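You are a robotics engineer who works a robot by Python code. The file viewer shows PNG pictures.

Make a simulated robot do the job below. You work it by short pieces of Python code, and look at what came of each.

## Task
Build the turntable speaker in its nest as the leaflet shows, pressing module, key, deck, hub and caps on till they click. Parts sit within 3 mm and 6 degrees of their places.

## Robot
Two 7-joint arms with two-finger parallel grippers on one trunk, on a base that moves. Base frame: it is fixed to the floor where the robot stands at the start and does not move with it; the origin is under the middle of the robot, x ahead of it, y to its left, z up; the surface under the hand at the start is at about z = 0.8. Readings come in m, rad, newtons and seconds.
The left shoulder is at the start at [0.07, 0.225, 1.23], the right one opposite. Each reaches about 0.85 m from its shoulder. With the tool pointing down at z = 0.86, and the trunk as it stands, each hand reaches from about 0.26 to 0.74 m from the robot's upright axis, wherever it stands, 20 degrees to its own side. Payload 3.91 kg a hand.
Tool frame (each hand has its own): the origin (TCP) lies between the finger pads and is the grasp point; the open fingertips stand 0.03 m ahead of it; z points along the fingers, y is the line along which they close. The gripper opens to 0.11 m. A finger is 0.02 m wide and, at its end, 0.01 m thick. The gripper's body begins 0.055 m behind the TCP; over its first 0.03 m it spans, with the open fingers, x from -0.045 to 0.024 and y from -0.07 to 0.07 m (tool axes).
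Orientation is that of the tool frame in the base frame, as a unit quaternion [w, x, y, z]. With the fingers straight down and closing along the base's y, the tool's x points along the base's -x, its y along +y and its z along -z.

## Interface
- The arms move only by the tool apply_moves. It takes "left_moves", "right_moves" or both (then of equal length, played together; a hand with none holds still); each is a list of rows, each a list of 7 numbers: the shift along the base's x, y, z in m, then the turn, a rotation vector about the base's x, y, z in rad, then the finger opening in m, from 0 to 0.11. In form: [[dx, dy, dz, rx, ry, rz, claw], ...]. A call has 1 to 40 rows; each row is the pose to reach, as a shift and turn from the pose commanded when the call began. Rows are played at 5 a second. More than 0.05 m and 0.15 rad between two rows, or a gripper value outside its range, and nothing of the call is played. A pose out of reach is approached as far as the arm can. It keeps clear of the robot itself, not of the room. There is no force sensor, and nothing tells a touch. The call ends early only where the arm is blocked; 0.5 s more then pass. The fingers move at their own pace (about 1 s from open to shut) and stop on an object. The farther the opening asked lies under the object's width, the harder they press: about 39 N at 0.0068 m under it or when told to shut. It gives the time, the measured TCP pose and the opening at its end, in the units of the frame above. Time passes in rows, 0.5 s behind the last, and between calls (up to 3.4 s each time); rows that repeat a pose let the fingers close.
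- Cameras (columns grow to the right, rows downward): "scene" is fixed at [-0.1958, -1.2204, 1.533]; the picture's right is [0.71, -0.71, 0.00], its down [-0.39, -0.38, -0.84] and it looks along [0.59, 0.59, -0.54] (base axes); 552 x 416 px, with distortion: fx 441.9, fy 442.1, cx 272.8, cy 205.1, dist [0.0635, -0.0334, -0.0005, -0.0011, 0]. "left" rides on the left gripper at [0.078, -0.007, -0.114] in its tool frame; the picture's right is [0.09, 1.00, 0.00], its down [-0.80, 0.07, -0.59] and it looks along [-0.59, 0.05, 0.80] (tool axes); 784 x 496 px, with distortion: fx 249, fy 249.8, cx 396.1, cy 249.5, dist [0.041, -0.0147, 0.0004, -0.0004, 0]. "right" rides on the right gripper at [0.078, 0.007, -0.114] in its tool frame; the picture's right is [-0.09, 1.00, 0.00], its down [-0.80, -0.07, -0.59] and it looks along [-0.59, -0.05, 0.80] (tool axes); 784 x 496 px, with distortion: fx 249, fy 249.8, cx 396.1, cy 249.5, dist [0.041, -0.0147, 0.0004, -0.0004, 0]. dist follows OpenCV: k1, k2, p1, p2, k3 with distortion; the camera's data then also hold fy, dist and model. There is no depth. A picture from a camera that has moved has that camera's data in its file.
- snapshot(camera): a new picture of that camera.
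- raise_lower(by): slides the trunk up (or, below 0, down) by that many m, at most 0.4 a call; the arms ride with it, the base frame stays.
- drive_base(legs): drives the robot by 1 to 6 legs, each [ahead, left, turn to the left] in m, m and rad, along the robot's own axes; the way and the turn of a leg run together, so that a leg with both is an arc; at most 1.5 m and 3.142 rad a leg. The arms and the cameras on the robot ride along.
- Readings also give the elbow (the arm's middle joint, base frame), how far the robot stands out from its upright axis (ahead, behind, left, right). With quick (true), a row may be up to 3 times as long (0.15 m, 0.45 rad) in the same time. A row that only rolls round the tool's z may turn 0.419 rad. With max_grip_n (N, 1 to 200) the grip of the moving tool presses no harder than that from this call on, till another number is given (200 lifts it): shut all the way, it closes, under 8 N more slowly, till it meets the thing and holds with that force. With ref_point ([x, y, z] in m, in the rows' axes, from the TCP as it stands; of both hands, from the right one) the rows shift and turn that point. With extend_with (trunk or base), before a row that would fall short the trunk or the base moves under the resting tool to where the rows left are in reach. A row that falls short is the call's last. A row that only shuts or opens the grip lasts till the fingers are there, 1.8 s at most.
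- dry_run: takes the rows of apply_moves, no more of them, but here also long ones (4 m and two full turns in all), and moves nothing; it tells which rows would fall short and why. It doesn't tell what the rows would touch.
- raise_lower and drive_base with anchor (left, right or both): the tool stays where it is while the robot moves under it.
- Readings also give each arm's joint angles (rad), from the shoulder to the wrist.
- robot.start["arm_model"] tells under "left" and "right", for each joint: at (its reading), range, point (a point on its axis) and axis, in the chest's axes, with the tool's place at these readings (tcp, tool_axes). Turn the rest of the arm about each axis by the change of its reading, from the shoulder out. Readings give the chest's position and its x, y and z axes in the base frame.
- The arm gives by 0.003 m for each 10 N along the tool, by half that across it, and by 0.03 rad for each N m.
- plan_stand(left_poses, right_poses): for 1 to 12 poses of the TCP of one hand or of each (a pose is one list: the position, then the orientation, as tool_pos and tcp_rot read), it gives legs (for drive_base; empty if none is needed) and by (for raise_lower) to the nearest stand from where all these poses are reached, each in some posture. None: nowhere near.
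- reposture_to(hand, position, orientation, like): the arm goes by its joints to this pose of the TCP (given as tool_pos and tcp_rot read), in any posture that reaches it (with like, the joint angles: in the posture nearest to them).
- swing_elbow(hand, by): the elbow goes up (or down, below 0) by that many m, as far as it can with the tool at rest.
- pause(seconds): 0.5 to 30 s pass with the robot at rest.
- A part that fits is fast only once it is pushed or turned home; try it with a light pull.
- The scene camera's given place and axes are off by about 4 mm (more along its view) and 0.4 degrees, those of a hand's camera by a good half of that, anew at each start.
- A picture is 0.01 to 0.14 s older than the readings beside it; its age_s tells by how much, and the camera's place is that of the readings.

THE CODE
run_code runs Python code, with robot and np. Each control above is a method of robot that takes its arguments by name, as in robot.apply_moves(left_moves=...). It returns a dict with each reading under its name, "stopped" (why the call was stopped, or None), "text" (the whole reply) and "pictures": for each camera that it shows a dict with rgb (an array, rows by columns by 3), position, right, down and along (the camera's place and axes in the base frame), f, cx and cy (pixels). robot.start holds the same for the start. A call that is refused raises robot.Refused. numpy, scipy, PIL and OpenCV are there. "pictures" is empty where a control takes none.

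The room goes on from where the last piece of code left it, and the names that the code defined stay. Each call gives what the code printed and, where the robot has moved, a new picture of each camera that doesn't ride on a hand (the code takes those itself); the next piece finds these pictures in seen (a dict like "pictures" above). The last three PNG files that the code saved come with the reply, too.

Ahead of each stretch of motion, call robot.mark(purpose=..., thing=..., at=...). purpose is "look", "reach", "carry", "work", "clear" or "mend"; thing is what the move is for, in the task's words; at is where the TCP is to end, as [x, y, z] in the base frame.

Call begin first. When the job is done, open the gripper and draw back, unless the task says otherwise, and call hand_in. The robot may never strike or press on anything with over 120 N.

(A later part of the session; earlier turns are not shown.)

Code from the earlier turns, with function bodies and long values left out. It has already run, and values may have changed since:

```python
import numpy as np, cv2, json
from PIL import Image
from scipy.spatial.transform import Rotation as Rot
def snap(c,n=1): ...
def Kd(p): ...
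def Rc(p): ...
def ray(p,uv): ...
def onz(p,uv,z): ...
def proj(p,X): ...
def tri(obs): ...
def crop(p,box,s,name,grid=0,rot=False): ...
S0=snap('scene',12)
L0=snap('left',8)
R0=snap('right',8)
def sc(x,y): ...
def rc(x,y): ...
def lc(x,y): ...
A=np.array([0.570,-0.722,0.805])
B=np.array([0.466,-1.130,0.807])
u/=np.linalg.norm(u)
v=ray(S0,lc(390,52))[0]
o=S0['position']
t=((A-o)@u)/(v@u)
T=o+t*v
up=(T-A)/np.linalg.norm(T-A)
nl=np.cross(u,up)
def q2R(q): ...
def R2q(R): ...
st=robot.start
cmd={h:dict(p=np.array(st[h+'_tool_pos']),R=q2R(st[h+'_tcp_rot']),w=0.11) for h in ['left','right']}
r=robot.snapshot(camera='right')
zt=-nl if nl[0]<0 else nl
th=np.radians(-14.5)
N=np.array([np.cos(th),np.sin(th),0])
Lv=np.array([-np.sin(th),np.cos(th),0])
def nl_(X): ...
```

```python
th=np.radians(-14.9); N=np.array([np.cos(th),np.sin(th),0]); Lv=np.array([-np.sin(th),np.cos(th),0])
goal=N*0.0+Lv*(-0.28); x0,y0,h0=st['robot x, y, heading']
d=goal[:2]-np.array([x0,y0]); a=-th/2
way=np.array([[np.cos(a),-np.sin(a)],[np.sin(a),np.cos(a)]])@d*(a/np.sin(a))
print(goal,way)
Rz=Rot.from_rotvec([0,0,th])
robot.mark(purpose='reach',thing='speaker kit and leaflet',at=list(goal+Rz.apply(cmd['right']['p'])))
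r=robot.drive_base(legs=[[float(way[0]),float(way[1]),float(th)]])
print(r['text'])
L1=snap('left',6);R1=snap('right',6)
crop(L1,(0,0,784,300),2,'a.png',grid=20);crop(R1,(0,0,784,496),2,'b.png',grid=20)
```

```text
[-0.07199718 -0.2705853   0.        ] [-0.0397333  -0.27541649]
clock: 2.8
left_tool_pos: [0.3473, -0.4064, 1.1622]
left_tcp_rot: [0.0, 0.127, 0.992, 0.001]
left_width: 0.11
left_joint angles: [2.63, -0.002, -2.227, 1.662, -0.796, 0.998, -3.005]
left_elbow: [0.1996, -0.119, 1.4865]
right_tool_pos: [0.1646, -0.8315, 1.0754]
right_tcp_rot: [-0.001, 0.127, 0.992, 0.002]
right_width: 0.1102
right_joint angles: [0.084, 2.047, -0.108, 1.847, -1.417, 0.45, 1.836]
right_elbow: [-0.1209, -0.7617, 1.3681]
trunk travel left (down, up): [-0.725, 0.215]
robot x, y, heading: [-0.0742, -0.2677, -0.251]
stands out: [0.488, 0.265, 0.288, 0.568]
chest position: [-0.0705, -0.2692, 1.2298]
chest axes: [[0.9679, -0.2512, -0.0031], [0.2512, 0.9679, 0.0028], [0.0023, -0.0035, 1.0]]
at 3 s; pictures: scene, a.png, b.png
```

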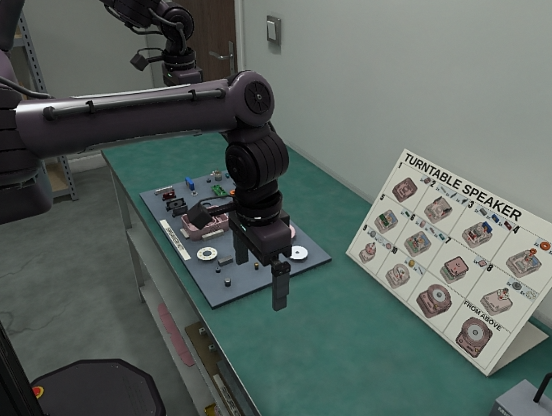

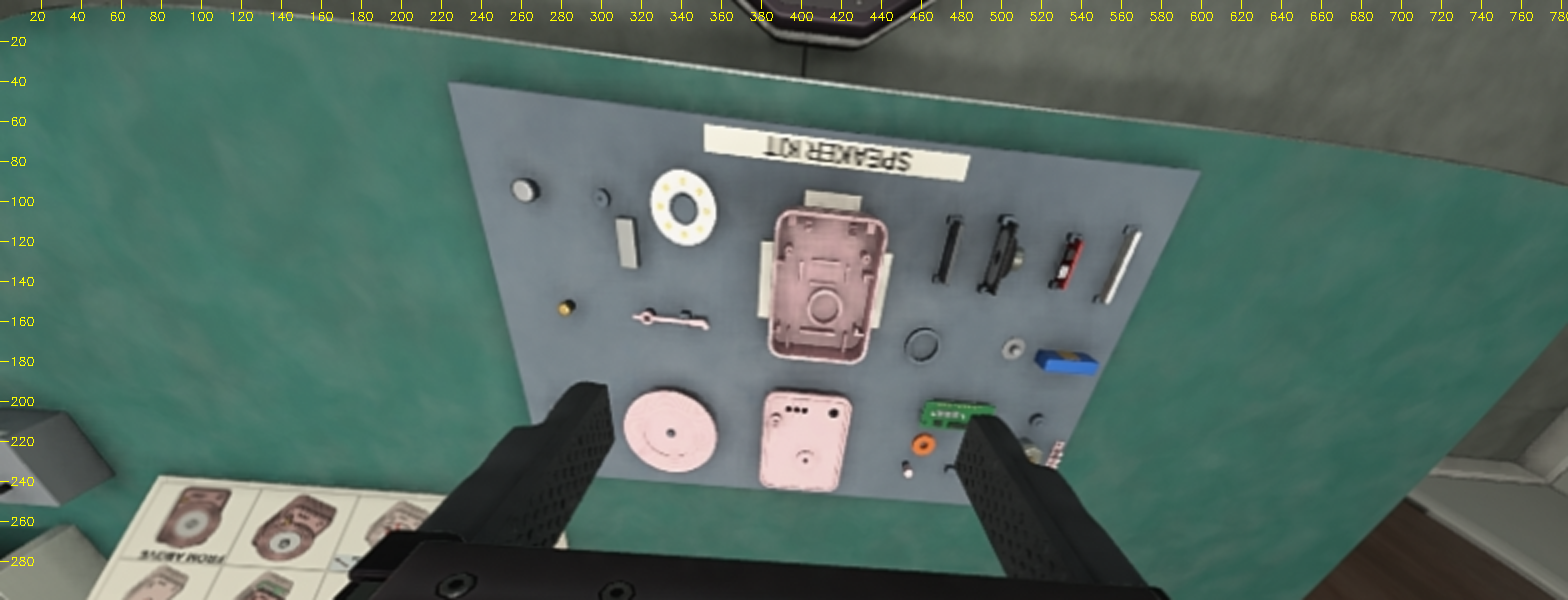

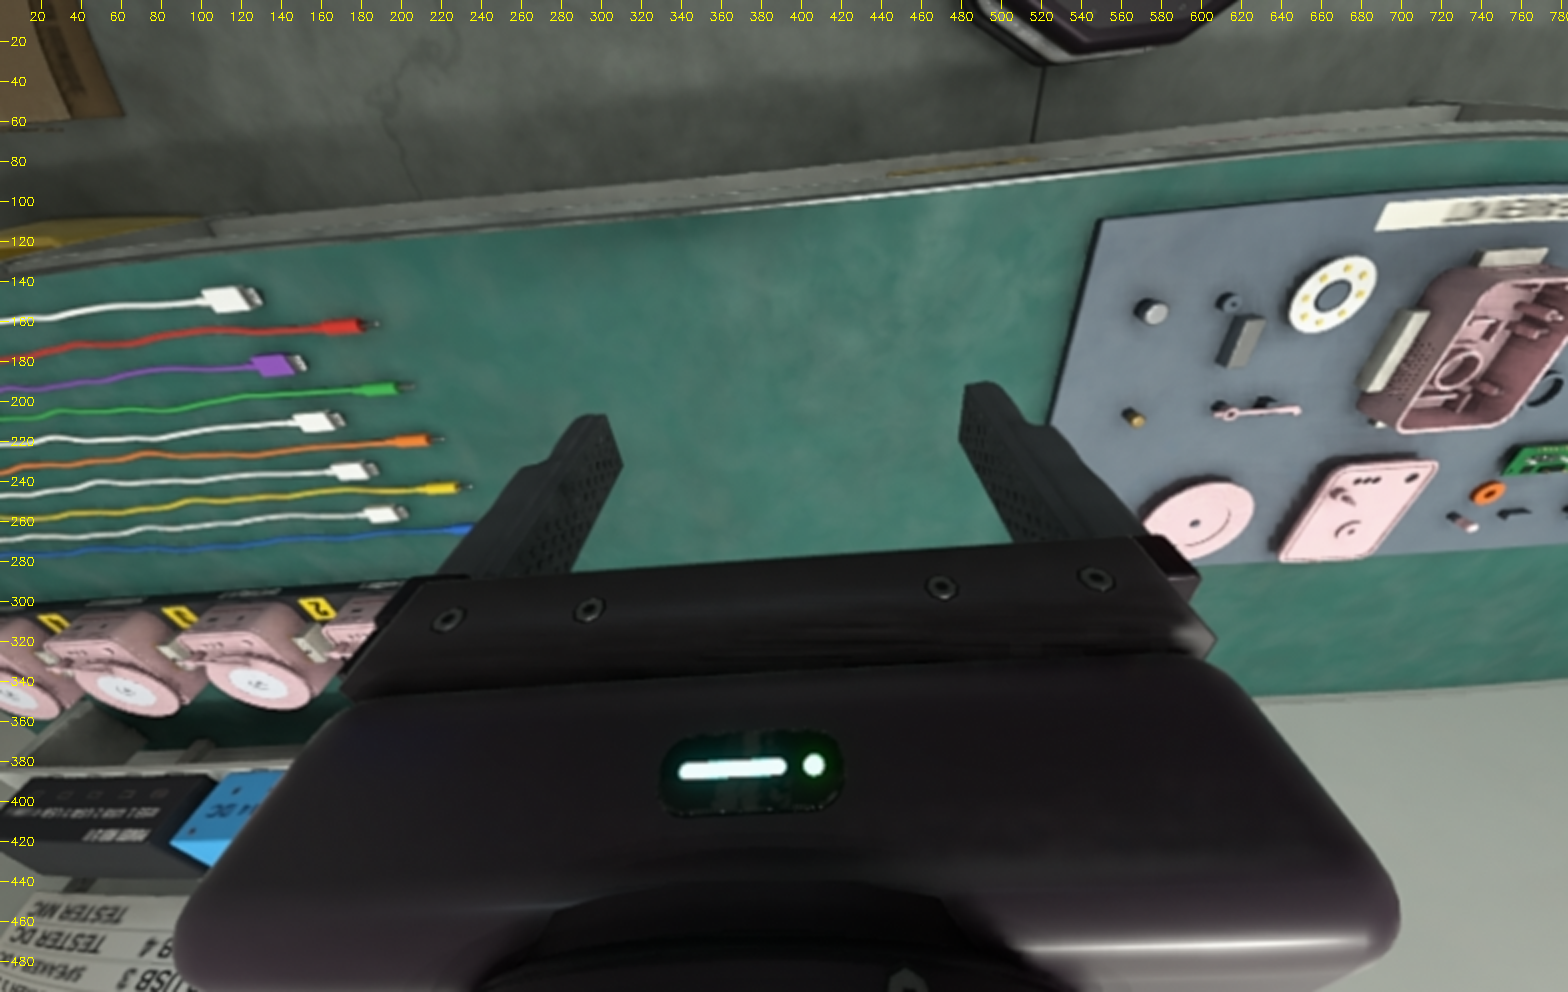

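```python
from scipy.spatial.transform import Slerp
RM=Rot.from_rotvec([0,0,th]); R0q=q2R([0,0,1,0])
def W(p): return RM.apply(np.array(p,float))      # mat frame (n,l,z) -> base frame
def M(p): return RM.inv().apply(np.array(p,float))
def down(psi_deg): return Rot.from_rotvec([0,0,th+np.radians(psi_deg)])*R0q
last=r
hd=-0.2540
for h in cmd:
    cmd[h]['p']=np.array(r[h+'_tool_pos']); cmd[h]['R']=Rot.from_rotvec([0,0,hd])*R0q
def meas(h,r=None):
    r=r or last
    return np.array(r[h+'_tool_pos']),q2R(r[h+'_tcp_rot'])
def mkpath(h,wps,v=0.035,wv=0.12,ease=True):
    """wps: list of (p,R,w) in base frame; returns list of poses along a polyline with rounded timing"""
    pts=[(cmd[h]['p'],cmd[h]['R'],cmd[h]['w'])]
    for p,R,w in wps:
        pts.append((np.array(p,float) if p is not None else pts[-1][0],R if R is not None else pts[-1][1],w if w is not None else pts[-1][2]))
    out=[]
    for (p0,Ra,w0),(p1,Rb,w1) in zip(pts[:-1],pts[1:]):
        rv=(Rb*Ra.inv()).as_rotvec()
        n=max(1,int(np.ceil(max(np.linalg.norm(p1-p0)/v,np.linalg.norm(rv)/wv)-1e-9)))
        for i in range(1,n+1):
            s=i/n
            out.append((p0+(p1-p0)*s,Rot.from_rotvec(rv*s)*Ra,w0+(w1-w0)*s))
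    return out
def rows_of(h,poses):
    return [[*map(float,p-cmd[h]['p']),*map(float,(R*cmd[h]['R'].inv()).as_rotvec()),float(np.clip(w,0,0.11))] for p,R,w in poses]
def status(h):
    p,R=meas(h); e=(R*cmd[h]['R'].inv()).as_rotvec()
    print(h,'t=%.1f'%last['clock'],'M pos',np.round(M(p),4),'err mm',np.round(M(p-cmd[h]['p'])*1000,1),'rot err mrad',np.round(M(e)*1000,1),'w',last[h+'_width'],'q',last[h+'_joint angles'],'stopped:',last['stopped'])
def play(**kw):
    global last
    extra={k:kw.pop(k) for k in list(kw) if k not in('left','right')}
    n=max(len(v) for v in kw.values())
    for h in kw: kw[h]=list(kw[h])+[kw[h][-1]]*(n-len(kw[h]))
    for i in range(0,n,40):
        args={h+'_moves':rows_of(h,kw[h][i:i+40]) for h in kw}
        last=robot.apply_moves(**args,**extra)
        if last['stopped']:
            print('STOPPED',last['text'])
            for h in kw:
                p,R=meas(h); cmd[h]=dict(p=p,R=R,w=kw[h][i:i+40][-1][2])
            return False
        for h in kw:
            p,R,w=kw[h][i:i+40][-1]; cmd[h]=dict(p=np.array(p),R=R,w=w)
    for h in kw: status(h)
    return True
def dry(**kw):
    args={h+'_moves':rows_of(h,kw[h][:40]) for h in kw}
    print(robot.dry_run(**args)['text'])
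xt=-up; yt=np.cross(zt,xt); Rv=Rot.from_matrix(np.stack([xt,yt,zt],1))
def leafpose(s_cam,off=0.058): return ((A+B)/2+up*(s_cam+0.078)-zt*off,Rv,0.0)
print(M(leafpose(0.185)[0]),M(leafpose(0.02)[0]))
pa=mkpath('right',[leafpose(0.185)],v=0.04)
dry(right=pa+[leafpose(0.10),leafpose(0.02)])
```

```text
[ 0.81984741 -0.76081992  1.06279835] [ 0.73741117 -0.76168283  0.91986997]
right hand would fall short: row 12, 13, 14 (row 12: joint 1, 2 at its end (1 is at the shoulder); short by 0.037 m and 0.087 rad; another posture of the arm reaches the last pose; with extend_with the robot looks for a place from which the rows are in reach)
at 3 s; pictures: scene
```

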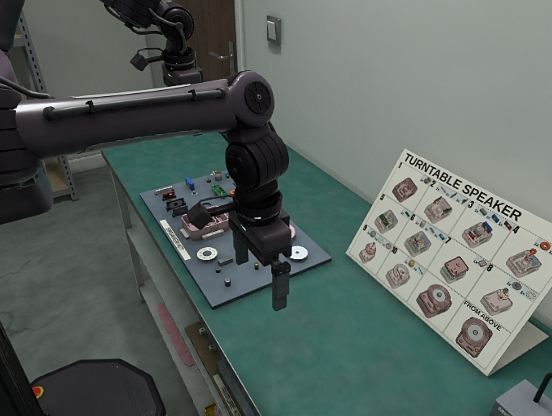

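```python
from scipy.optimize import least_squares
AM=robot.start['arm_model']
def chest(r=None):
    r=r or last
    C=np.array(r['chest axes']).T; u_,s_,vt=np.linalg.svd(C); return np.array(r['chest position']),u_@vt
print(chest()[1])
def rotm(ax,a):
    K=np.array([[0,-ax[2],ax[1]],[ax[2],0,-ax[0]],[-ax[1],ax[0],0]]); return np.eye(3)+np.sin(a)*K+(1-np.cos(a))*K@K
CH=(np.array(last['chest position']),Rot.from_rotvec([0,0,hd]).as_matrix())
def fk(h,q,full=False,dz=0):
    m=AM[h]; R=np.eye(3); t=np.zeros(3); pts=[]
    for i in range(7):
        ax=np.array(m['axis'][i]); ax=ax/np.linalg.norm(ax); pt=np.array(m['point'][i])
        pts.append(R@pt+t)
        Ri=rotm(ax,q[i]-m['at'][i]); ti=pt-Ri@pt
        t=R@ti+t; R=R@Ri
    c,C=CH; c=c+np.array([0,0,dz])
    p=c+C@(R@np.array(m['tcp'])+t); Rt=C@R@np.array(m['tool_axes']).T
    if full: return p,Rt,[c+C@x for x in pts]
    return p,Rt
def ik(h,p,R,q0,dz=0,wq=0.003):
    rg=np.array(AM[h]['range']); q0=np.clip(q0,rg[:,0]+1e-3,rg[:,1]-1e-3); Rm=R.as_matrix()
    def f(q):
        a,b=fk(h,q,dz=dz); return np.r_[a-p,0.3*Rot.from_matrix(b@Rm.T).as_rotvec(),wq*(q-q0)]
    s=least_squares(f,q0,bounds=(rg[:,0],rg[:,1])); return s.x,np.linalg.norm(s.fun[:6])
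for h in cmd:
    p,Rt,pts=fk(h,last[h+'_joint angles'],True); print(h,p,last[h+'_tool_pos'],pts[3],last[h+'_elbow'])
rng=np.random.default_rng(0)
def sols(h,p,R,n=25,dz=0):
    rg=np.array(AM[h]['range']); out=[]
    for i in range(n):
        q,e=ik(h,p,R,rng.uniform(rg[:,0],rg[:,1]),dz,wq=0.0005)
        if e<0.001: out.append(q)
    out.sort(key=lambda q:q[0])
    for q in out: print(np.round(q,2),'elbow',np.round(M(fk(h,q,True,dz)[2][3]),2),'margin %.2f'%np.min(np.minimum(q-rg[:,0],rg[:,1]-q)))
    return out
print('leaf top'); _=sols('right',*leafpose(0.185)[:2])
print('nest'); _=sols('right',W([0.47,-0.28,0.87]),down(0))
print('nest left'); _=sols('left',W([0.47,-0.28,0.87]),down(0))
```

```text
[[ 0.96792942  0.25121179  0.00229862]
 [-0.25120314  0.96792808 -0.00349451]
 [-0.00310276  0.00280502  0.99999125]]
left [ 0.34485172 -0.40165549  1.16551831] [0.3473, -0.4064, 1.1622] [ 0.19846209 -0.1200627   1.48579355] [0.1996, -0.119, 1.4865]
right [ 0.16187545 -0.82921216  1.08143109] [0.1646, -0.8315, 1.0754] [-0.12176169 -0.76158207  1.36815627] [-0.1209, -0.7617, 1.3681]
leaf top
[ 1.17  0.37  0.42  0.47 -0.39 -0.71 -0.22] elbow [ 0.33 -0.62  1.14] margin 0.43
[ 1.2   0.23  0.77  0.54 -0.09 -0.82 -0.73] elbow [ 0.34 -0.58  1.14] margin 0.50
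[ 1.24  0.5  -0.01  0.35 -0.57 -0.49  0.19] elbow [ 0.33 -0.64  1.16] margin 0.31
[ 1.29  0.53 -0.23  0.29 -0.61 -0.37  0.37] elbow [ 0.33 -0.65  1.18] margin 0.26
[ 1.34  0.16  1.12  0.51  0.27 -0.77 -1.31] elbow [ 0.36 -0.56  1.17] margin 0.47
[ 1.43  0.6  -1.12  0.3  -0.61  0.07  1.07] elbow [ 0.33 -0.65  1.2 ] margin 0.27
[ 1.48  0.64 -1.49  0.4  -0.5   0.19  1.39] elbow [ 0.32 -0.66  1.21] margin 0.37
[ 1.51  0.23  1.58  0.36  0.55 -0.52 -1.87] elbow [ 0.36 -0.59  1.21] margin 0.33
[ 1.51  0.46  2.34  0.03  0.65 -0.   -2.46] elbow [ 0.33 -0.64  1.2 ] margin 0.00
[ 1.53  0.66 -1.69  0.45 -0.42  0.24  1.57] elbow [ 0.32 -0.67  1.22] margin 0.42
[ 1.57  0.32  1.94  0.26  0.63 -0.29 -2.2 ] elbow [ 0.35 -0.61  1.22] margin 0.23
[ 1.6   0.67 -2.01  0.51 -0.27  0.3   1.85] elbow [ 0.32 -0.67  1.23] margin 0.47
[ 1.65  0.65 -2.23  0.53 -0.15  0.32  2.03] elbow [ 0.32 -0.67  1.24] margin 0.34
nest
[ 0.26 -0.2  -0.39  1.6  -0.23 -1.93  0.65] elbow [ 0.16 -0.43  0.95] margin 0.07
[ 0.34 -0.08 -0.61  1.59  0.37 -1.94  0.27] elbow [ 0.18 -0.46  0.96] margin 0.07
[ 1.35  0.21 -1.59  1.38 -1.47 -0.19  2.74] elbow [ 0.36 -0.54  1.17] margin 0.00
[ 1.35  0.21 -1.59  1.38 -1.47 -0.19  2.74] elbow [ 0.36 -0.54  1.17] margin 0.00
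[ 1.35  0.21 -1.59  1.38 -1.47 -0.19  2.74] elbow [ 0.36 -0.54  1.17] margin 0.00
[ 1.37  0.21 -1.61  1.38 -1.45 -0.17  2.75] elbow [ 0.36 -0.54  1.17] margin 0.02
[ 1.48  0.2  -1.77  1.42 -1.34 -0.05  2.8 ] elbow [ 0.37 -0.54  1.2 ] margin 0.12
[ 1.58  0.17 -1.92  1.45 -1.23  0.06  2.86] elbow [ 0.37 -0.53  1.23] margin 0.14
[ 1.74  0.1  -2.13  1.49 -1.04  0.21  2.98] elbow [ 0.37 -0.51  1.27] margin 0.02
[ 1.76  0.09 -2.17  1.5  -1.    0.23  3.  ] elbow [ 0.37 -0.51  1.28] margin 0.00
nest left
[ 0.27 -0.29 -0.3   1.55 -0.52 -1.95  0.86] elbow [ 0.16 -0.14  0.96] margin 0.06
[ 0.27 -0.3  -0.29  1.55 -0.55 -1.95  0.87] elbow [ 0.16 -0.14  0.96] margin 0.06
[ 0.27 -0.26 -0.34  1.56 -0.41 -1.94  0.78] elbow [ 0.16 -0.13  0.96] margin 0.07
[ 0.28 -0.22 -0.41  1.57 -0.25 -1.93  0.68] elbow [ 0.16 -0.12  0.96] margin 0.08
[ 0.29 -0.18 -0.47  1.58 -0.08 -1.93  0.57] elbow [ 0.17 -0.11  0.95] margin 0.08
[ 0.3  -0.17 -0.49  1.58 -0.01 -1.92  0.52] elbow [ 0.17 -0.11  0.95] margin 0.08
[ 0.32 -0.14 -0.55  1.58  0.14 -1.93  0.43] elbow [ 0.18 -0.1   0.95] margin 0.08
[ 0.39 -0.08 -0.7   1.55  0.54 -1.95  0.16] elbow [ 0.19 -0.09  0.96] margin 0.06
[ 0.4  -0.07 -0.72  1.54  0.58 -1.96  0.14] elbow [ 0.2  -0.08  0.96] margin 0.05
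[ 0.45 -0.04 -0.8   1.51  0.79 -1.99  0.  ] elbow [ 0.21 -0.08  0.97] margin 0.02
[ 0.47 -0.04 -0.82  1.5   0.85 -2.   -0.04] elbow [ 0.21 -0.08  0.97] margin 0.01
[ 1.36  0.16 -1.6   1.34 -1.47 -0.19  2.74] elbow [ 0.36 -0.02  1.17] margin 0.00
[ 1.39  0.16 -1.65  1.35 -1.43 -0.15  2.75] elbow [ 0.36 -0.02  1.18] margin 0.03
[ 2.02 -0.19 -2.57  1.55 -0.49  0.46 -2.94] elbow [ 0.34 -0.12  1.34] margin 0.00
at 3 s; pictures: none, as the robot has not moved
```

```python
def ikm(h,p,R,q0,dz=0,w=0.004):
    rg=np.array(AM[h]['range']); mid=rg.mean(1); hw=(rg[:,1]-rg[:,0])/2; Rm=R.as_matrix()
    q0=np.clip(q0,rg[:,0]+1e-3,rg[:,1]-1e-3)
    def f(q):
        a,b=fk(h,q,dz=dz); return np.r_[a-p,0.3*Rot.from_matrix(b@Rm.T).as_rotvec(),w*((q-mid)/hw)**3]
    s=least_squares(f,q0,bounds=(rg[:,0],rg[:,1]),xtol=1e-5,ftol=1e-5); q=s.x
    return q,np.linalg.norm(s.fun[:6]),np.min(np.minimum(q-rg[:,0],rg[:,1]-q))
def best(h,p,R,dz,n=10):
    rg=np.array(AM[h]['range']); out=[]
    for i in range(n):
        q,e,m=ikm(h,p,R,rng.uniform(rg[:,0],rg[:,1]),dz)
        if e<0.002 and not any(np.abs(q-o[0]).max()<0.2 for o in out): out.append((q,m))
    return sorted(out,key=lambda o:-o[1])
for dz in (0,0.1,0.2):
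    for nm,pp,psi in (('nest',(0.47,-0.28,0.87),0),('nest',(0.47,-0.28,0.87),90),('nest',(0.47,-0.28,0.87),-90),('farL',(0.65,-0.04,0.85),0),('nearR',(0.41,-0.52,0.85),0)):
        o=best('right',W(pp),down(psi),dz)
        print(dz,nm,psi,[(np.round(q,2).tolist(),round(m,2)) for q,m in o[:3]])
```

```text
0 nest 0 [([1.58, 0.17, -1.92, 1.45, -1.23, 0.06, 2.86], np.float64(0.14)), ([0.34, -0.08, -0.63, 1.59, 0.4, -1.94, 0.24], np.float64(0.06)), ([2.0, -0.12, -2.52, 1.58, -0.56, 0.42, -3.0], np.float64(0.0))]
0 nest 90 [([1.68, 0.13, -2.05, 1.48, -1.11, 0.15, 1.36], np.float64(0.35)), ([0.34, -0.08, -0.62, 1.59, 0.38, -1.94, -1.32], np.float64(0.06))]
0 nest -90 [([1.69, 0.12, -2.07, 1.48, -1.1, 0.17, -1.77], np.float64(0.37)), ([0.36, -0.06, -0.66, 1.58, 0.49, -1.95, 1.76], np.float64(0.06))]
0 farL 0 []
0 nearR 0 [([1.53, 0.97, -1.93, 1.91, -1.21, -0.15, 2.49], np.float64(0.26)), ([-0.06, 0.14, -0.08, 2.0, 0.37, -1.95, -0.25], np.float64(0.06))]
0.1 nest 0 [([0.24, -0.12, -0.54, 1.39, 0.24, -1.66, 0.32], np.float64(0.28)), ([1.23, 0.14, -1.75, 1.19, -1.24, -0.22, 2.62], np.float64(0.23))]
0.1 nest 90 [([1.34, 0.11, -1.93, 1.23, -1.13, -0.08, 1.14], np.float64(0.34)), ([0.23, -0.12, -0.52, 1.4, 0.16, -1.66, -1.19], np.float64(0.28))]
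0.1 nest -90 [([1.37, 0.1, -1.98, 1.24, -1.1, -0.05, -1.97], np.float64(0.37)), ([0.26, -0.13, -0.6, 1.37, 0.52, -1.67, 1.66], np.float64(0.27))]
0.1 farL 0 []
0.1 nearR 0 [([1.07, 0.91, -1.65, 1.67, -1.12, -0.34, 2.28], np.float64(0.35)), ([-0.1, 0.06, -0.09, 1.75, 0.57, -1.66, -0.47], np.float64(0.34))]
0.2 nest 0 [([0.47, -0.02, -0.63, 0.93, -0.84, -1.22, 1.4], np.float64(0.38))]
0.2 nest 90 [([0.49, -0.01, -0.67, 0.91, -0.88, -1.19, -0.11], np.float64(0.39))]
0.2 nest -90 [([0.26, -0.15, -0.47, 1.07, 0.04, -1.37, 2.03], np.float64(0.25))]
0.2 farL 0 []
0.2 nearR 0 [([-0.01, 0.22, -0.03, 1.38, -0.85, -1.27, 0.86], np.float64(0.62)), ([0.61, 0.74, -1.22, 1.34, -1.02, -0.54, 1.89], np.float64(0.45))]
at 3 s; pictures: none, as the robot has not moved
```

```python
def jpath(h,q0,q1,n=10):
    for s in np.linspace(0,1,n+1):
        q=np.array(q0)*(1-s)+np.array(q1)*s; p,Rt,pts=fk(h,q,True)
        tip=p+Rt[:,2]*0.03
        print('%.1f'%s,'tcp',np.round(M(p),3),'tip gap to leaflet %.3f'%(-(tip-A)@zt),'elbow',np.round(M(pts[3]),2),'wrist',np.round(M(pts[5]),2),'z',np.round(M(Rt[:,2]),2))
pl,Rl,_=leafpose(0.185,0.075)
q1,e=ik('right',pl,Rl,np.array([1.45,0.66,-1.5,0.5,-0.5,0.2,1.4]))
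print(q1,e); jpath('right',last['right_joint angles'],q1)
for s in (0.10,0.02):
    q1_,e=ik('right',*leafpose(s)[:2],q1); print(np.round(q1_,2),e)
```

```text
[ 1.48161364  0.77398793 -1.47231728  0.62333331 -0.50818774  0.10465982
  1.43473138] 2.9328701959593477e-05
0.0 tcp [ 0.37  -0.76   1.081] tip gap to leaflet 0.443 elbow [ 0.08 -0.77  1.37] wrist [ 0.37 -0.76  1.27] z [ 0.01 -0.   -1.  ]
0.1 tcp [ 0.4   -0.787  1.066] tip gap to leaflet 0.406 elbow [ 0.07 -0.78  1.33] wrist [ 0.37 -0.81  1.25] z [ 0.16  0.1  -0.98]
0.2 tcp [ 0.431 -0.81   1.046] tip gap to leaflet 0.365 elbow [ 0.07 -0.79  1.29] wrist [ 0.37 -0.84  1.22] z [ 0.3   0.17 -0.94]
0.3 tcp [ 0.466 -0.826  1.022] tip gap to leaflet 0.321 elbow [ 0.08 -0.8   1.26] wrist [ 0.39 -0.87  1.19] z [ 0.42  0.21 -0.88]
0.4 tcp [ 0.506 -0.833  0.997] tip gap to leaflet 0.272 elbow [ 0.1  -0.8   1.22] wrist [ 0.41 -0.88  1.15] z [ 0.51  0.23 -0.83]
0.5 tcp [ 0.551 -0.831  0.976] tip gap to leaflet 0.222 elbow [ 0.12 -0.79  1.2 ] wrist [ 0.44 -0.88  1.12] z [ 0.59  0.24 -0.77]
0.6 tcp [ 0.6   -0.822  0.963] tip gap to leaflet 0.172 elbow [ 0.16 -0.78  1.18] wrist [ 0.48 -0.86  1.1 ] z [ 0.65  0.22 -0.73]
0.7 tcp [ 0.652 -0.808  0.962] tip gap to leaflet 0.126 elbow [ 0.19 -0.77  1.17] wrist [ 0.52 -0.84  1.09] z [ 0.7   0.19 -0.69]
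0.8 tcp [ 0.705 -0.791  0.977] tip gap to leaflet 0.086 elbow [ 0.23 -0.75  1.18] wrist [ 0.56 -0.82  1.1 ] z [ 0.75  0.15 -0.64]
0.9 tcp [ 0.757 -0.776  1.013] tip gap to leaflet 0.058 elbow [ 0.27 -0.72  1.19] wrist [ 0.6  -0.79  1.12] z [ 0.81  0.08 -0.59]
1.0 tcp [ 0.805 -0.761  1.071] tip gap to leaflet 0.045 elbow [ 0.3  -0.69  1.21] wrist [ 0.64 -0.76  1.17] z [ 0.87  0.01 -0.5 ]
[ 1.3   0.87 -1.46  0.79 -0.34  0.06  1.47] 2.9149983908169428e-05
[ 1.13  0.96 -1.48  0.92 -0.16  0.03  1.51] 4.5416633341991814e-05
at 3 s; pictures: none, as the robot has not moved
```

```python
pl,Rl,_=leafpose(0.185,0.062)
q1,e=ik('right',pl,Rl,q1)
robot.mark(purpose='look',thing='leaflet',at=list(map(float,pl)))
last=robot.reposture_to(hand='right',position=list(map(float,pl)),orientation=list(map(float,R2q(Rl))),like=list(map(float,q1)))
cmd['right']=dict(p=pl,R=Rl,w=0.11); status('right')
LF1=snap('right',10)
def rect_leaf(p,u0,u1,s0,s1,ppm,name):
    uu,ss=np.meshgrid(np.arange(u0,u1,1/ppm/1000),np.arange(s1,s0,-1/ppm/1000))
    X=A+uu[...,None]*u+ss[...,None]*up
    uv=proj(p,X.reshape(-1,3)).reshape(uu.shape+(2,)).astype(np.float32)
    im=cv2.remap(p['f32'],uv[...,0],uv[...,1],cv2.INTER_LANCZOS4)
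    g=cv2.GaussianBlur(im,(0,0),ppm*0.7); im=np.clip(im+1.0*(im-g),0,255).astype(np.uint8)
    Image.fromarray(im).save(name)
crop(LF1,(0,0,784,496),2,'a.png',rot=True)
rect_leaf(LF1,0,0.215,0.16,0.28,8,'b.png');rect_leaf(LF1,0.205,0.425,0.16,0.28,8,'c.png')
```

```text
right t=6.8 M pos [ 0.8198 -0.7639  1.0631] err mm [ 3.4 -3.  -1.7] rot err mrad [1.2 1.5 2.7] w 0.1102 q [1.445, 0.688, -1.307, 0.466, -0.555, 0.099, 1.271] stopped: None
at 7 s; pictures: scene, a.png, b.png, c.png
```

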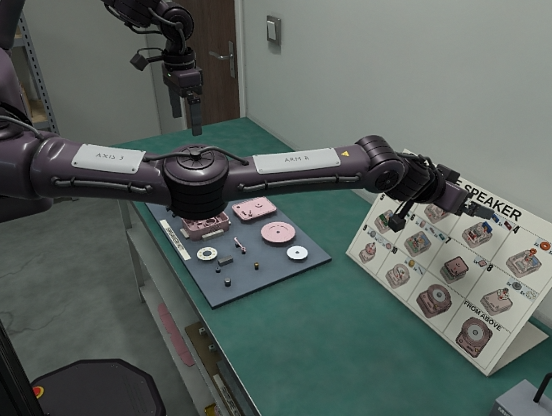

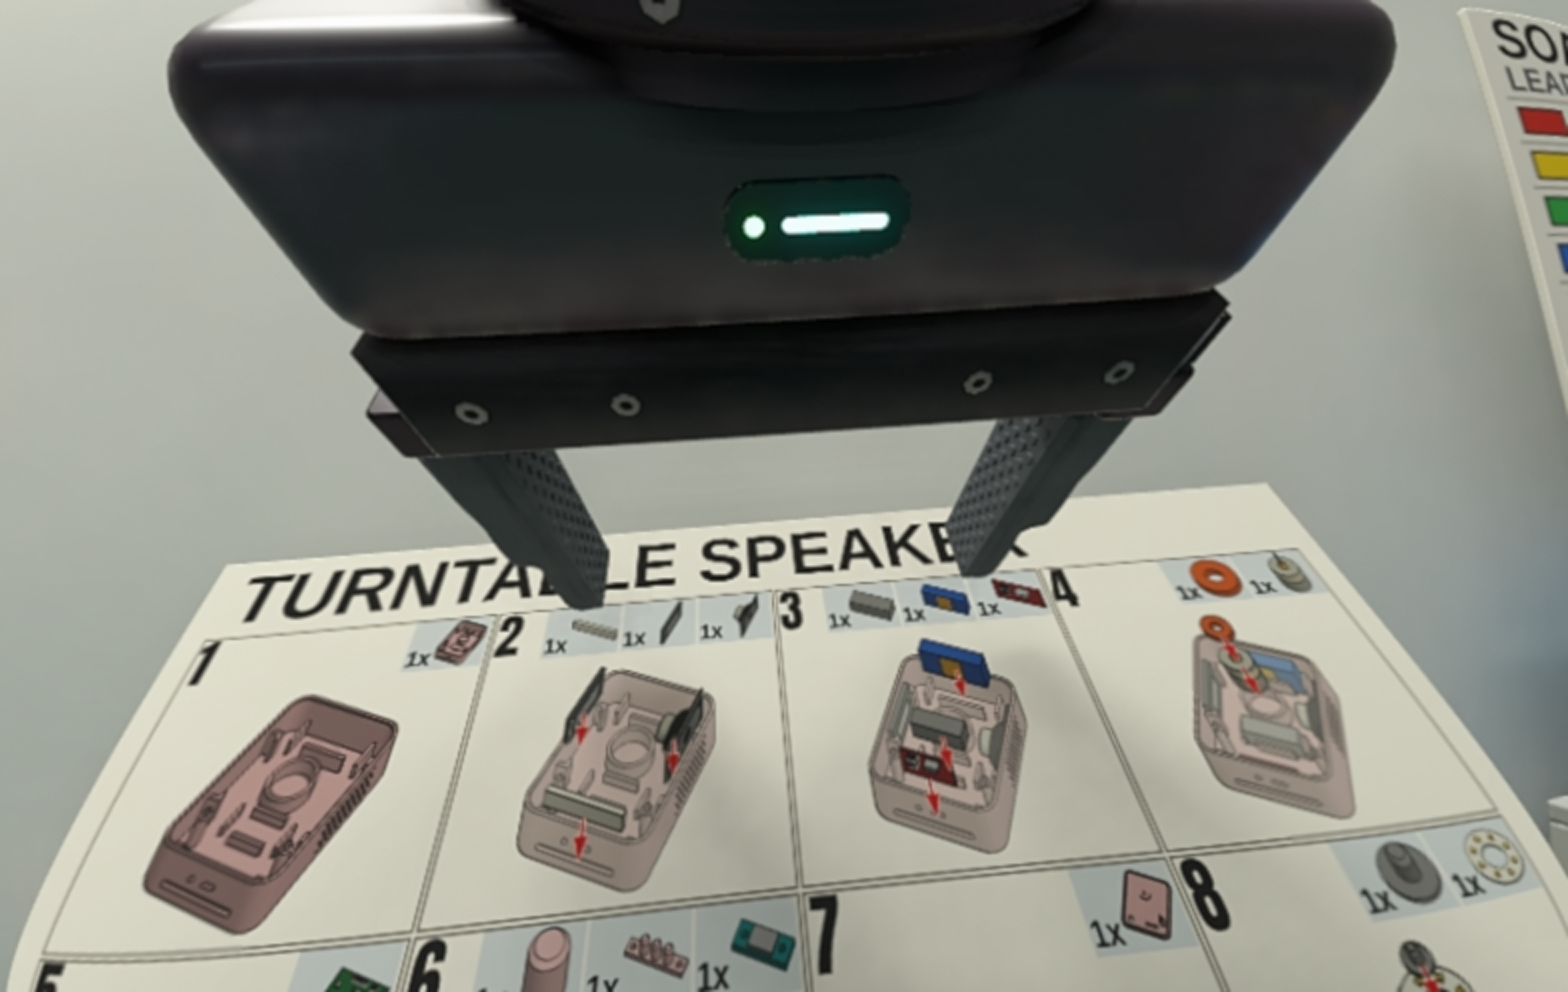

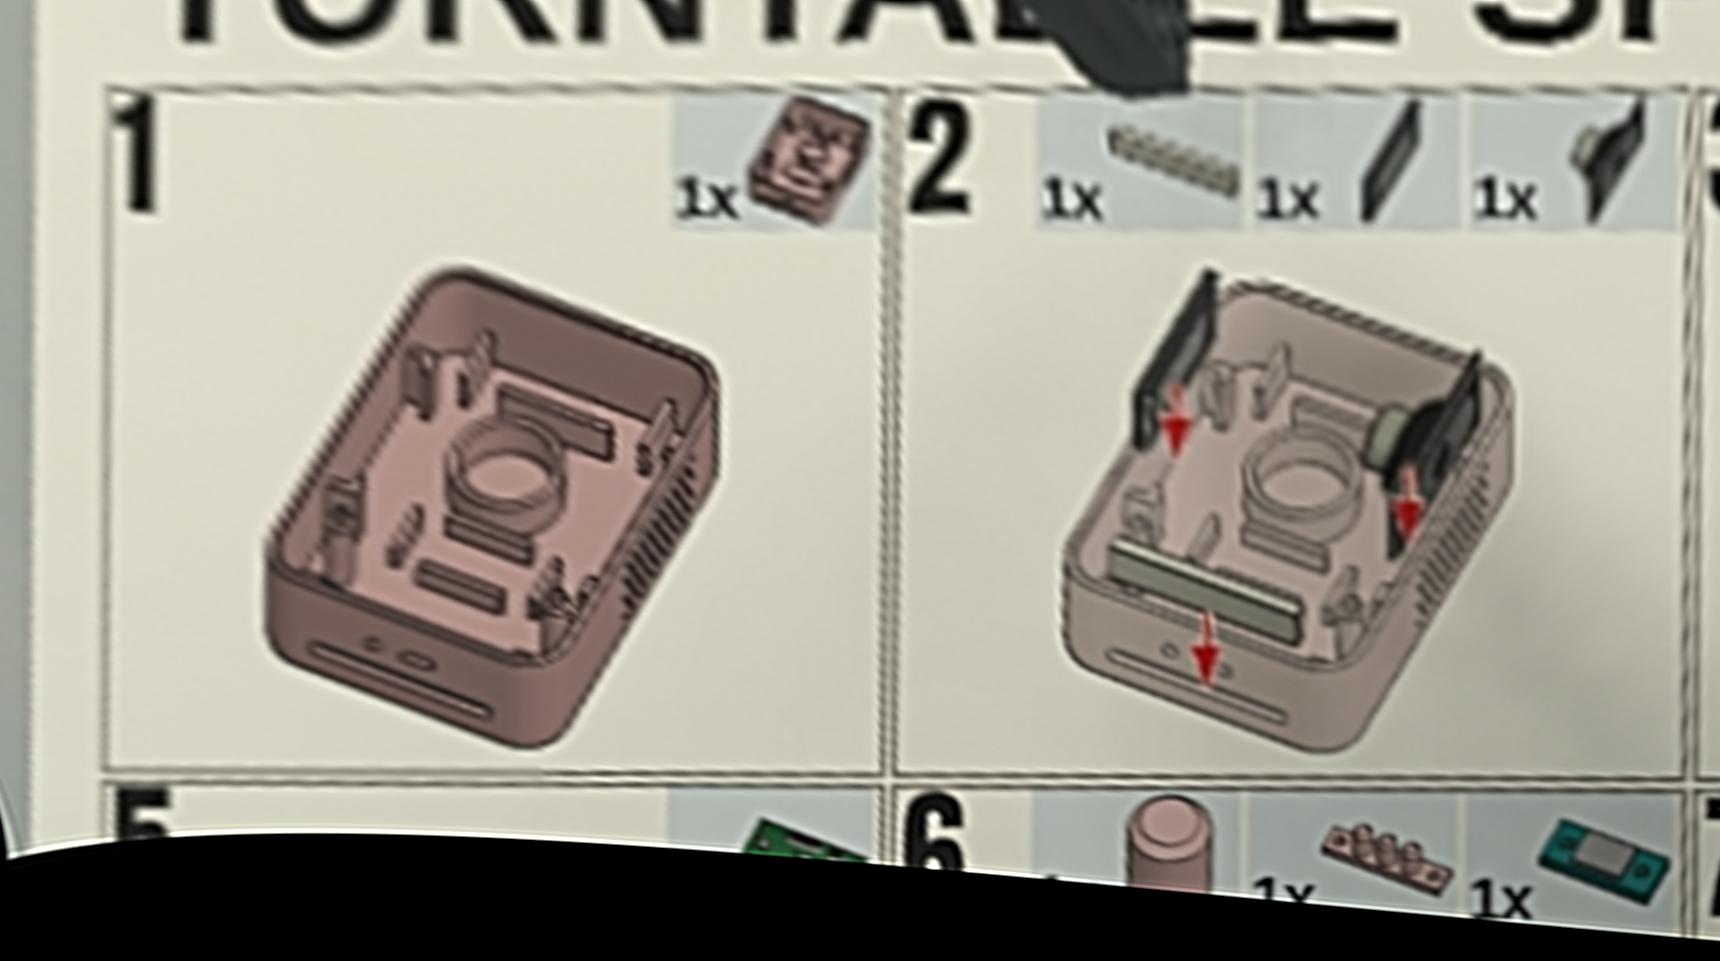

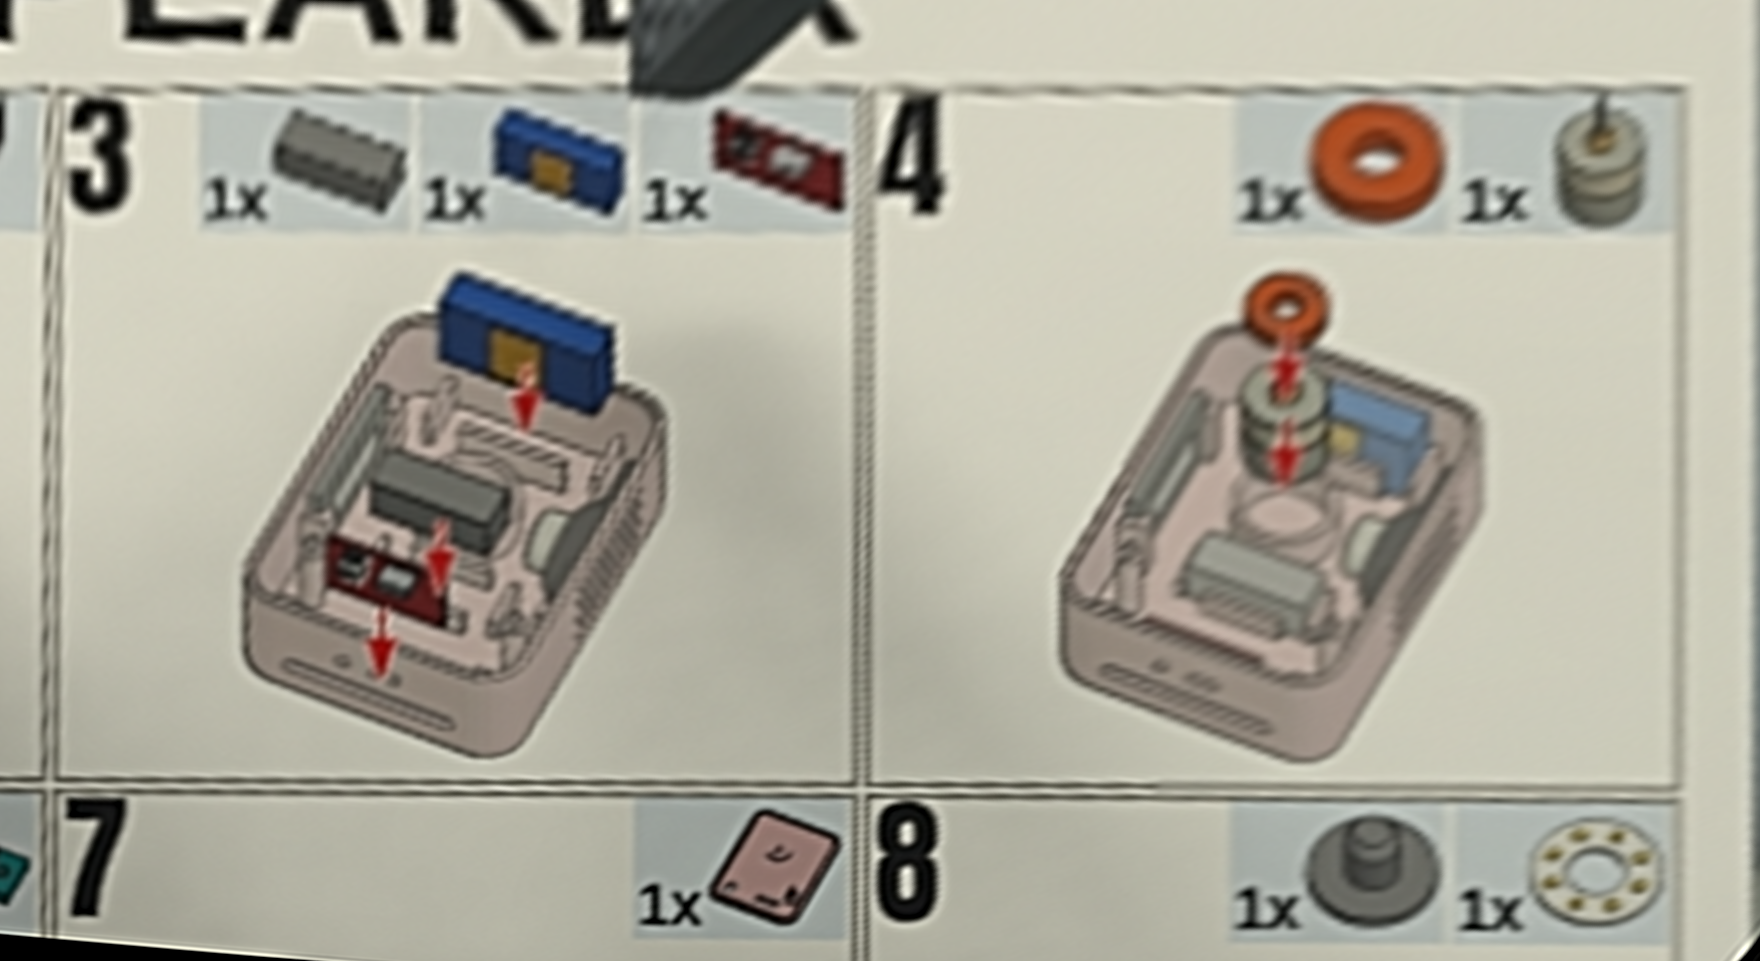

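```python
pp=leafpose(0.103,0.060); robot.mark(purpose='look',thing='leaflet',at=list(map(float,pp[0])))
play(right=mkpath('right',[(pp[0],pp[1],0.11)],v=0.025))
LF2=snap('right',10)
rect_leaf(LF2,0,0.215,0.085,0.185,8,'b.png');rect_leaf(LF2,0.205,0.425,0.085,0.185,8,'c.png')
```

```text
right t=8.0 M pos [ 0.7784 -0.762   0.9919] err mm [ 1.3 -0.7 -0.9] rot err mrad [ 4.3 -0.8  1.9] w 0.1102 q [1.267, 0.895, -1.358, 0.827, -0.38, 0.028, 1.415] stopped: None
at 8 s; pictures: scene, b.png, c.png
```

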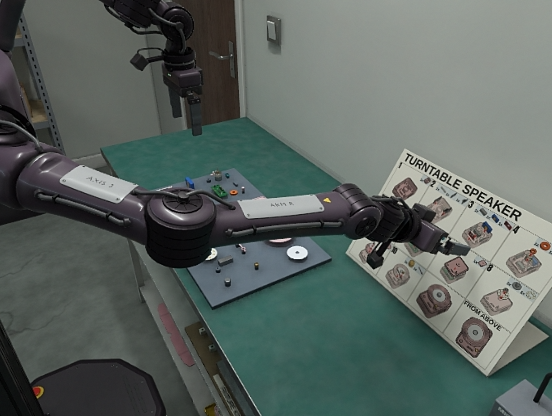

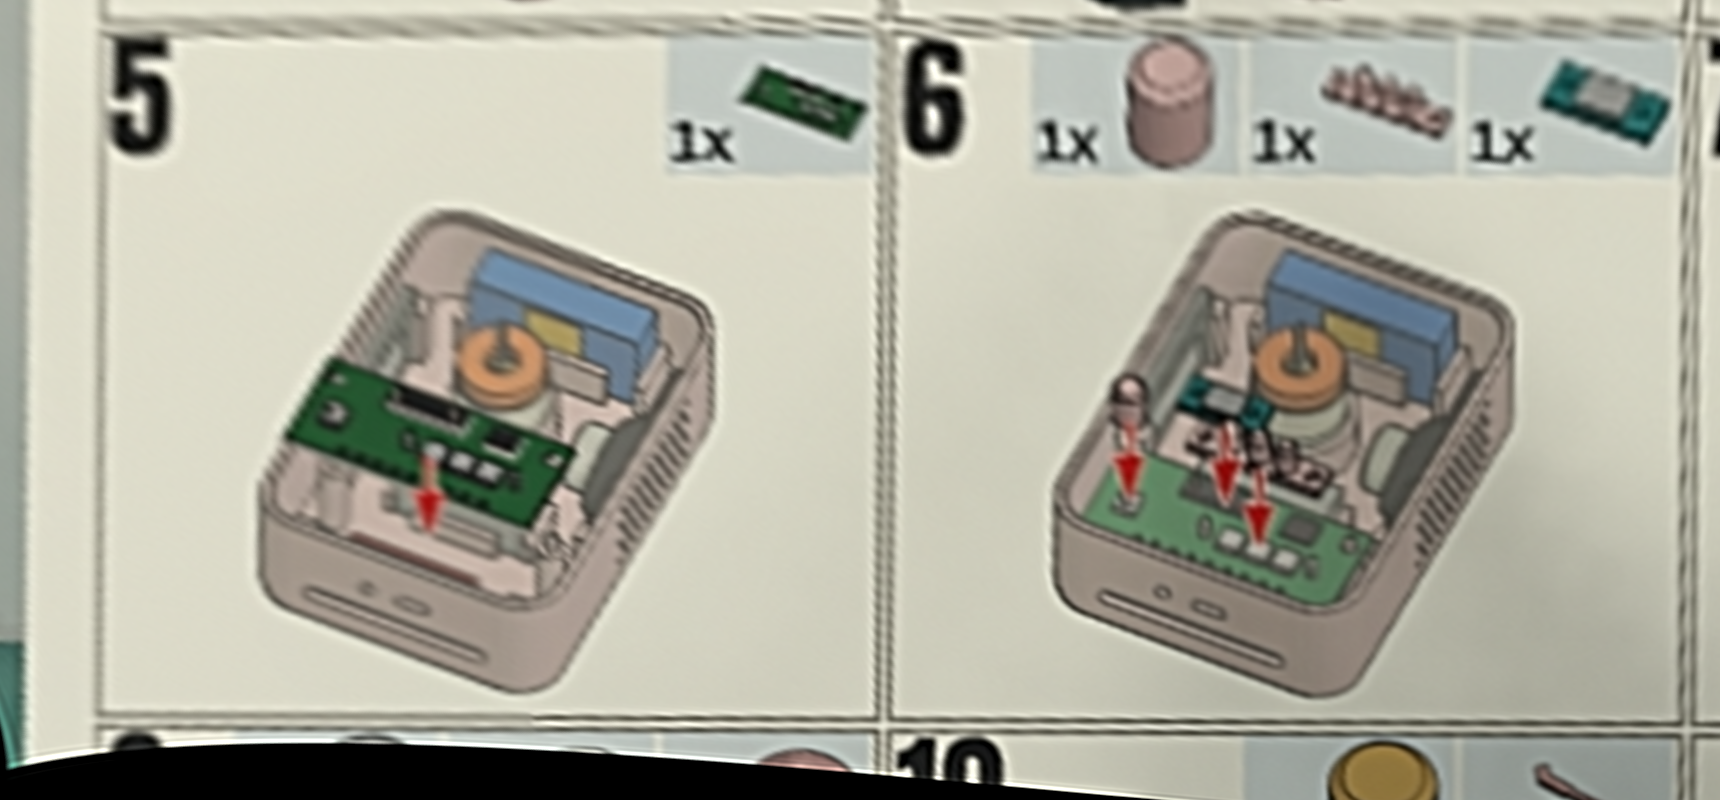

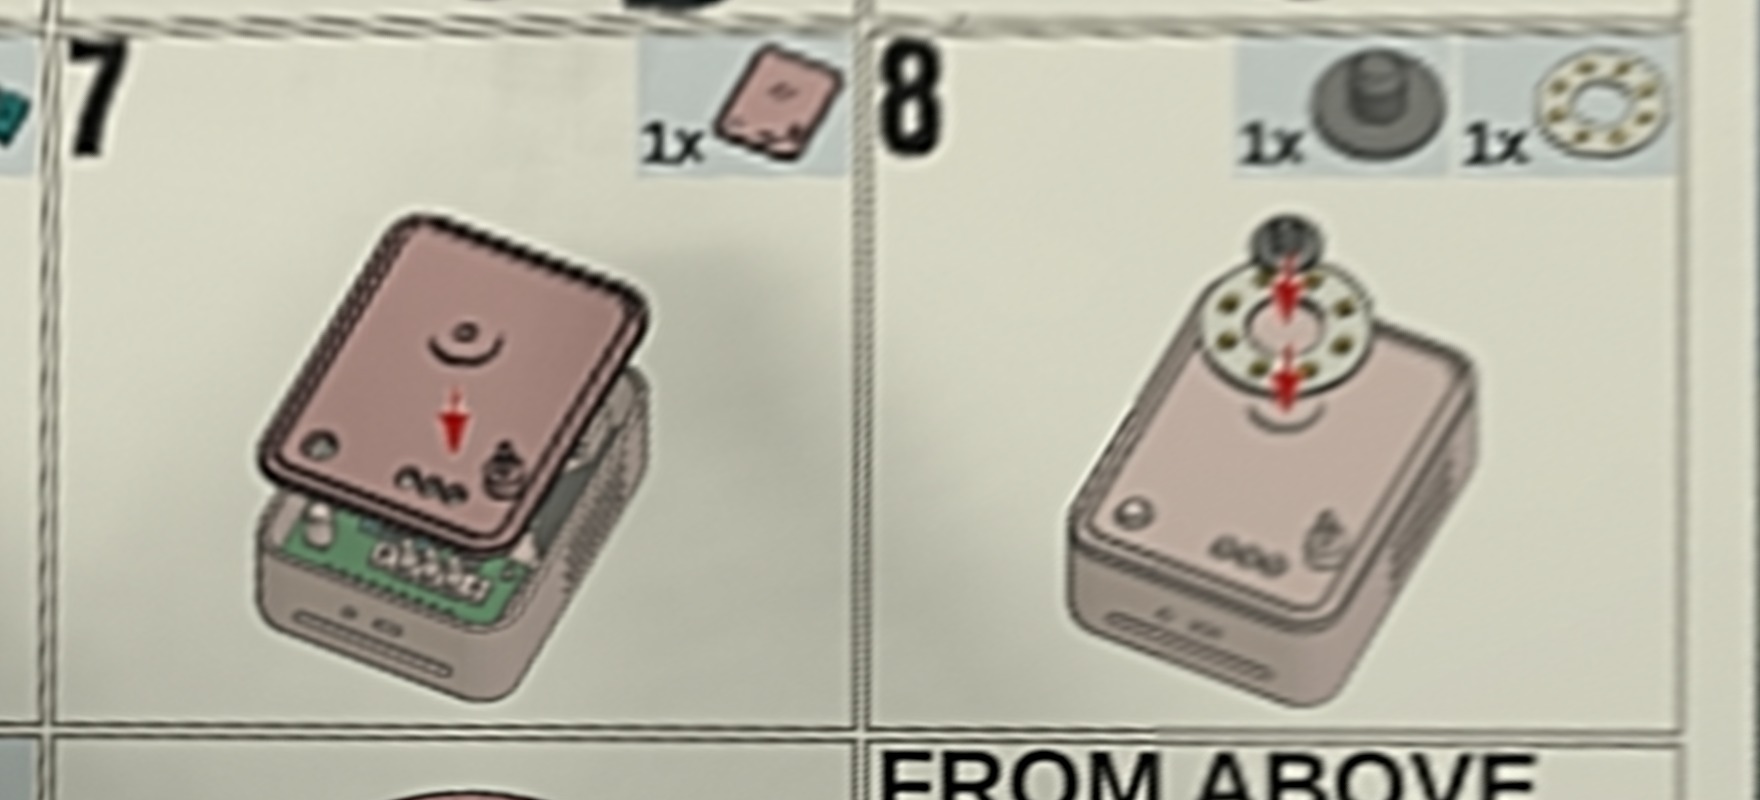

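```python
pp=leafpose(0.018,0.060); robot.mark(purpose='look',thing='leaflet',at=list(map(float,pp[0])))
play(right=mkpath('right',[(pp[0],pp[1],0.11)],v=0.025))
LF3=snap('right',10)
rect_leaf(LF3,0,0.215,0.0,0.1,8,'b.png');rect_leaf(LF3,0.205,0.425,0.0,0.1,8,'c.png')
```

```text
right t=9.9 M pos [ 0.7337 -0.7631  0.9204] err mm [-1.  -1.4  1.3] rot err mrad [2.3 0.6 0.8] w 0.1102 q [1.08, 0.993, -1.368, 0.981, -0.199, 0.003, 1.456] stopped: None
at 10 s; pictures: scene, b.png, c.png
```

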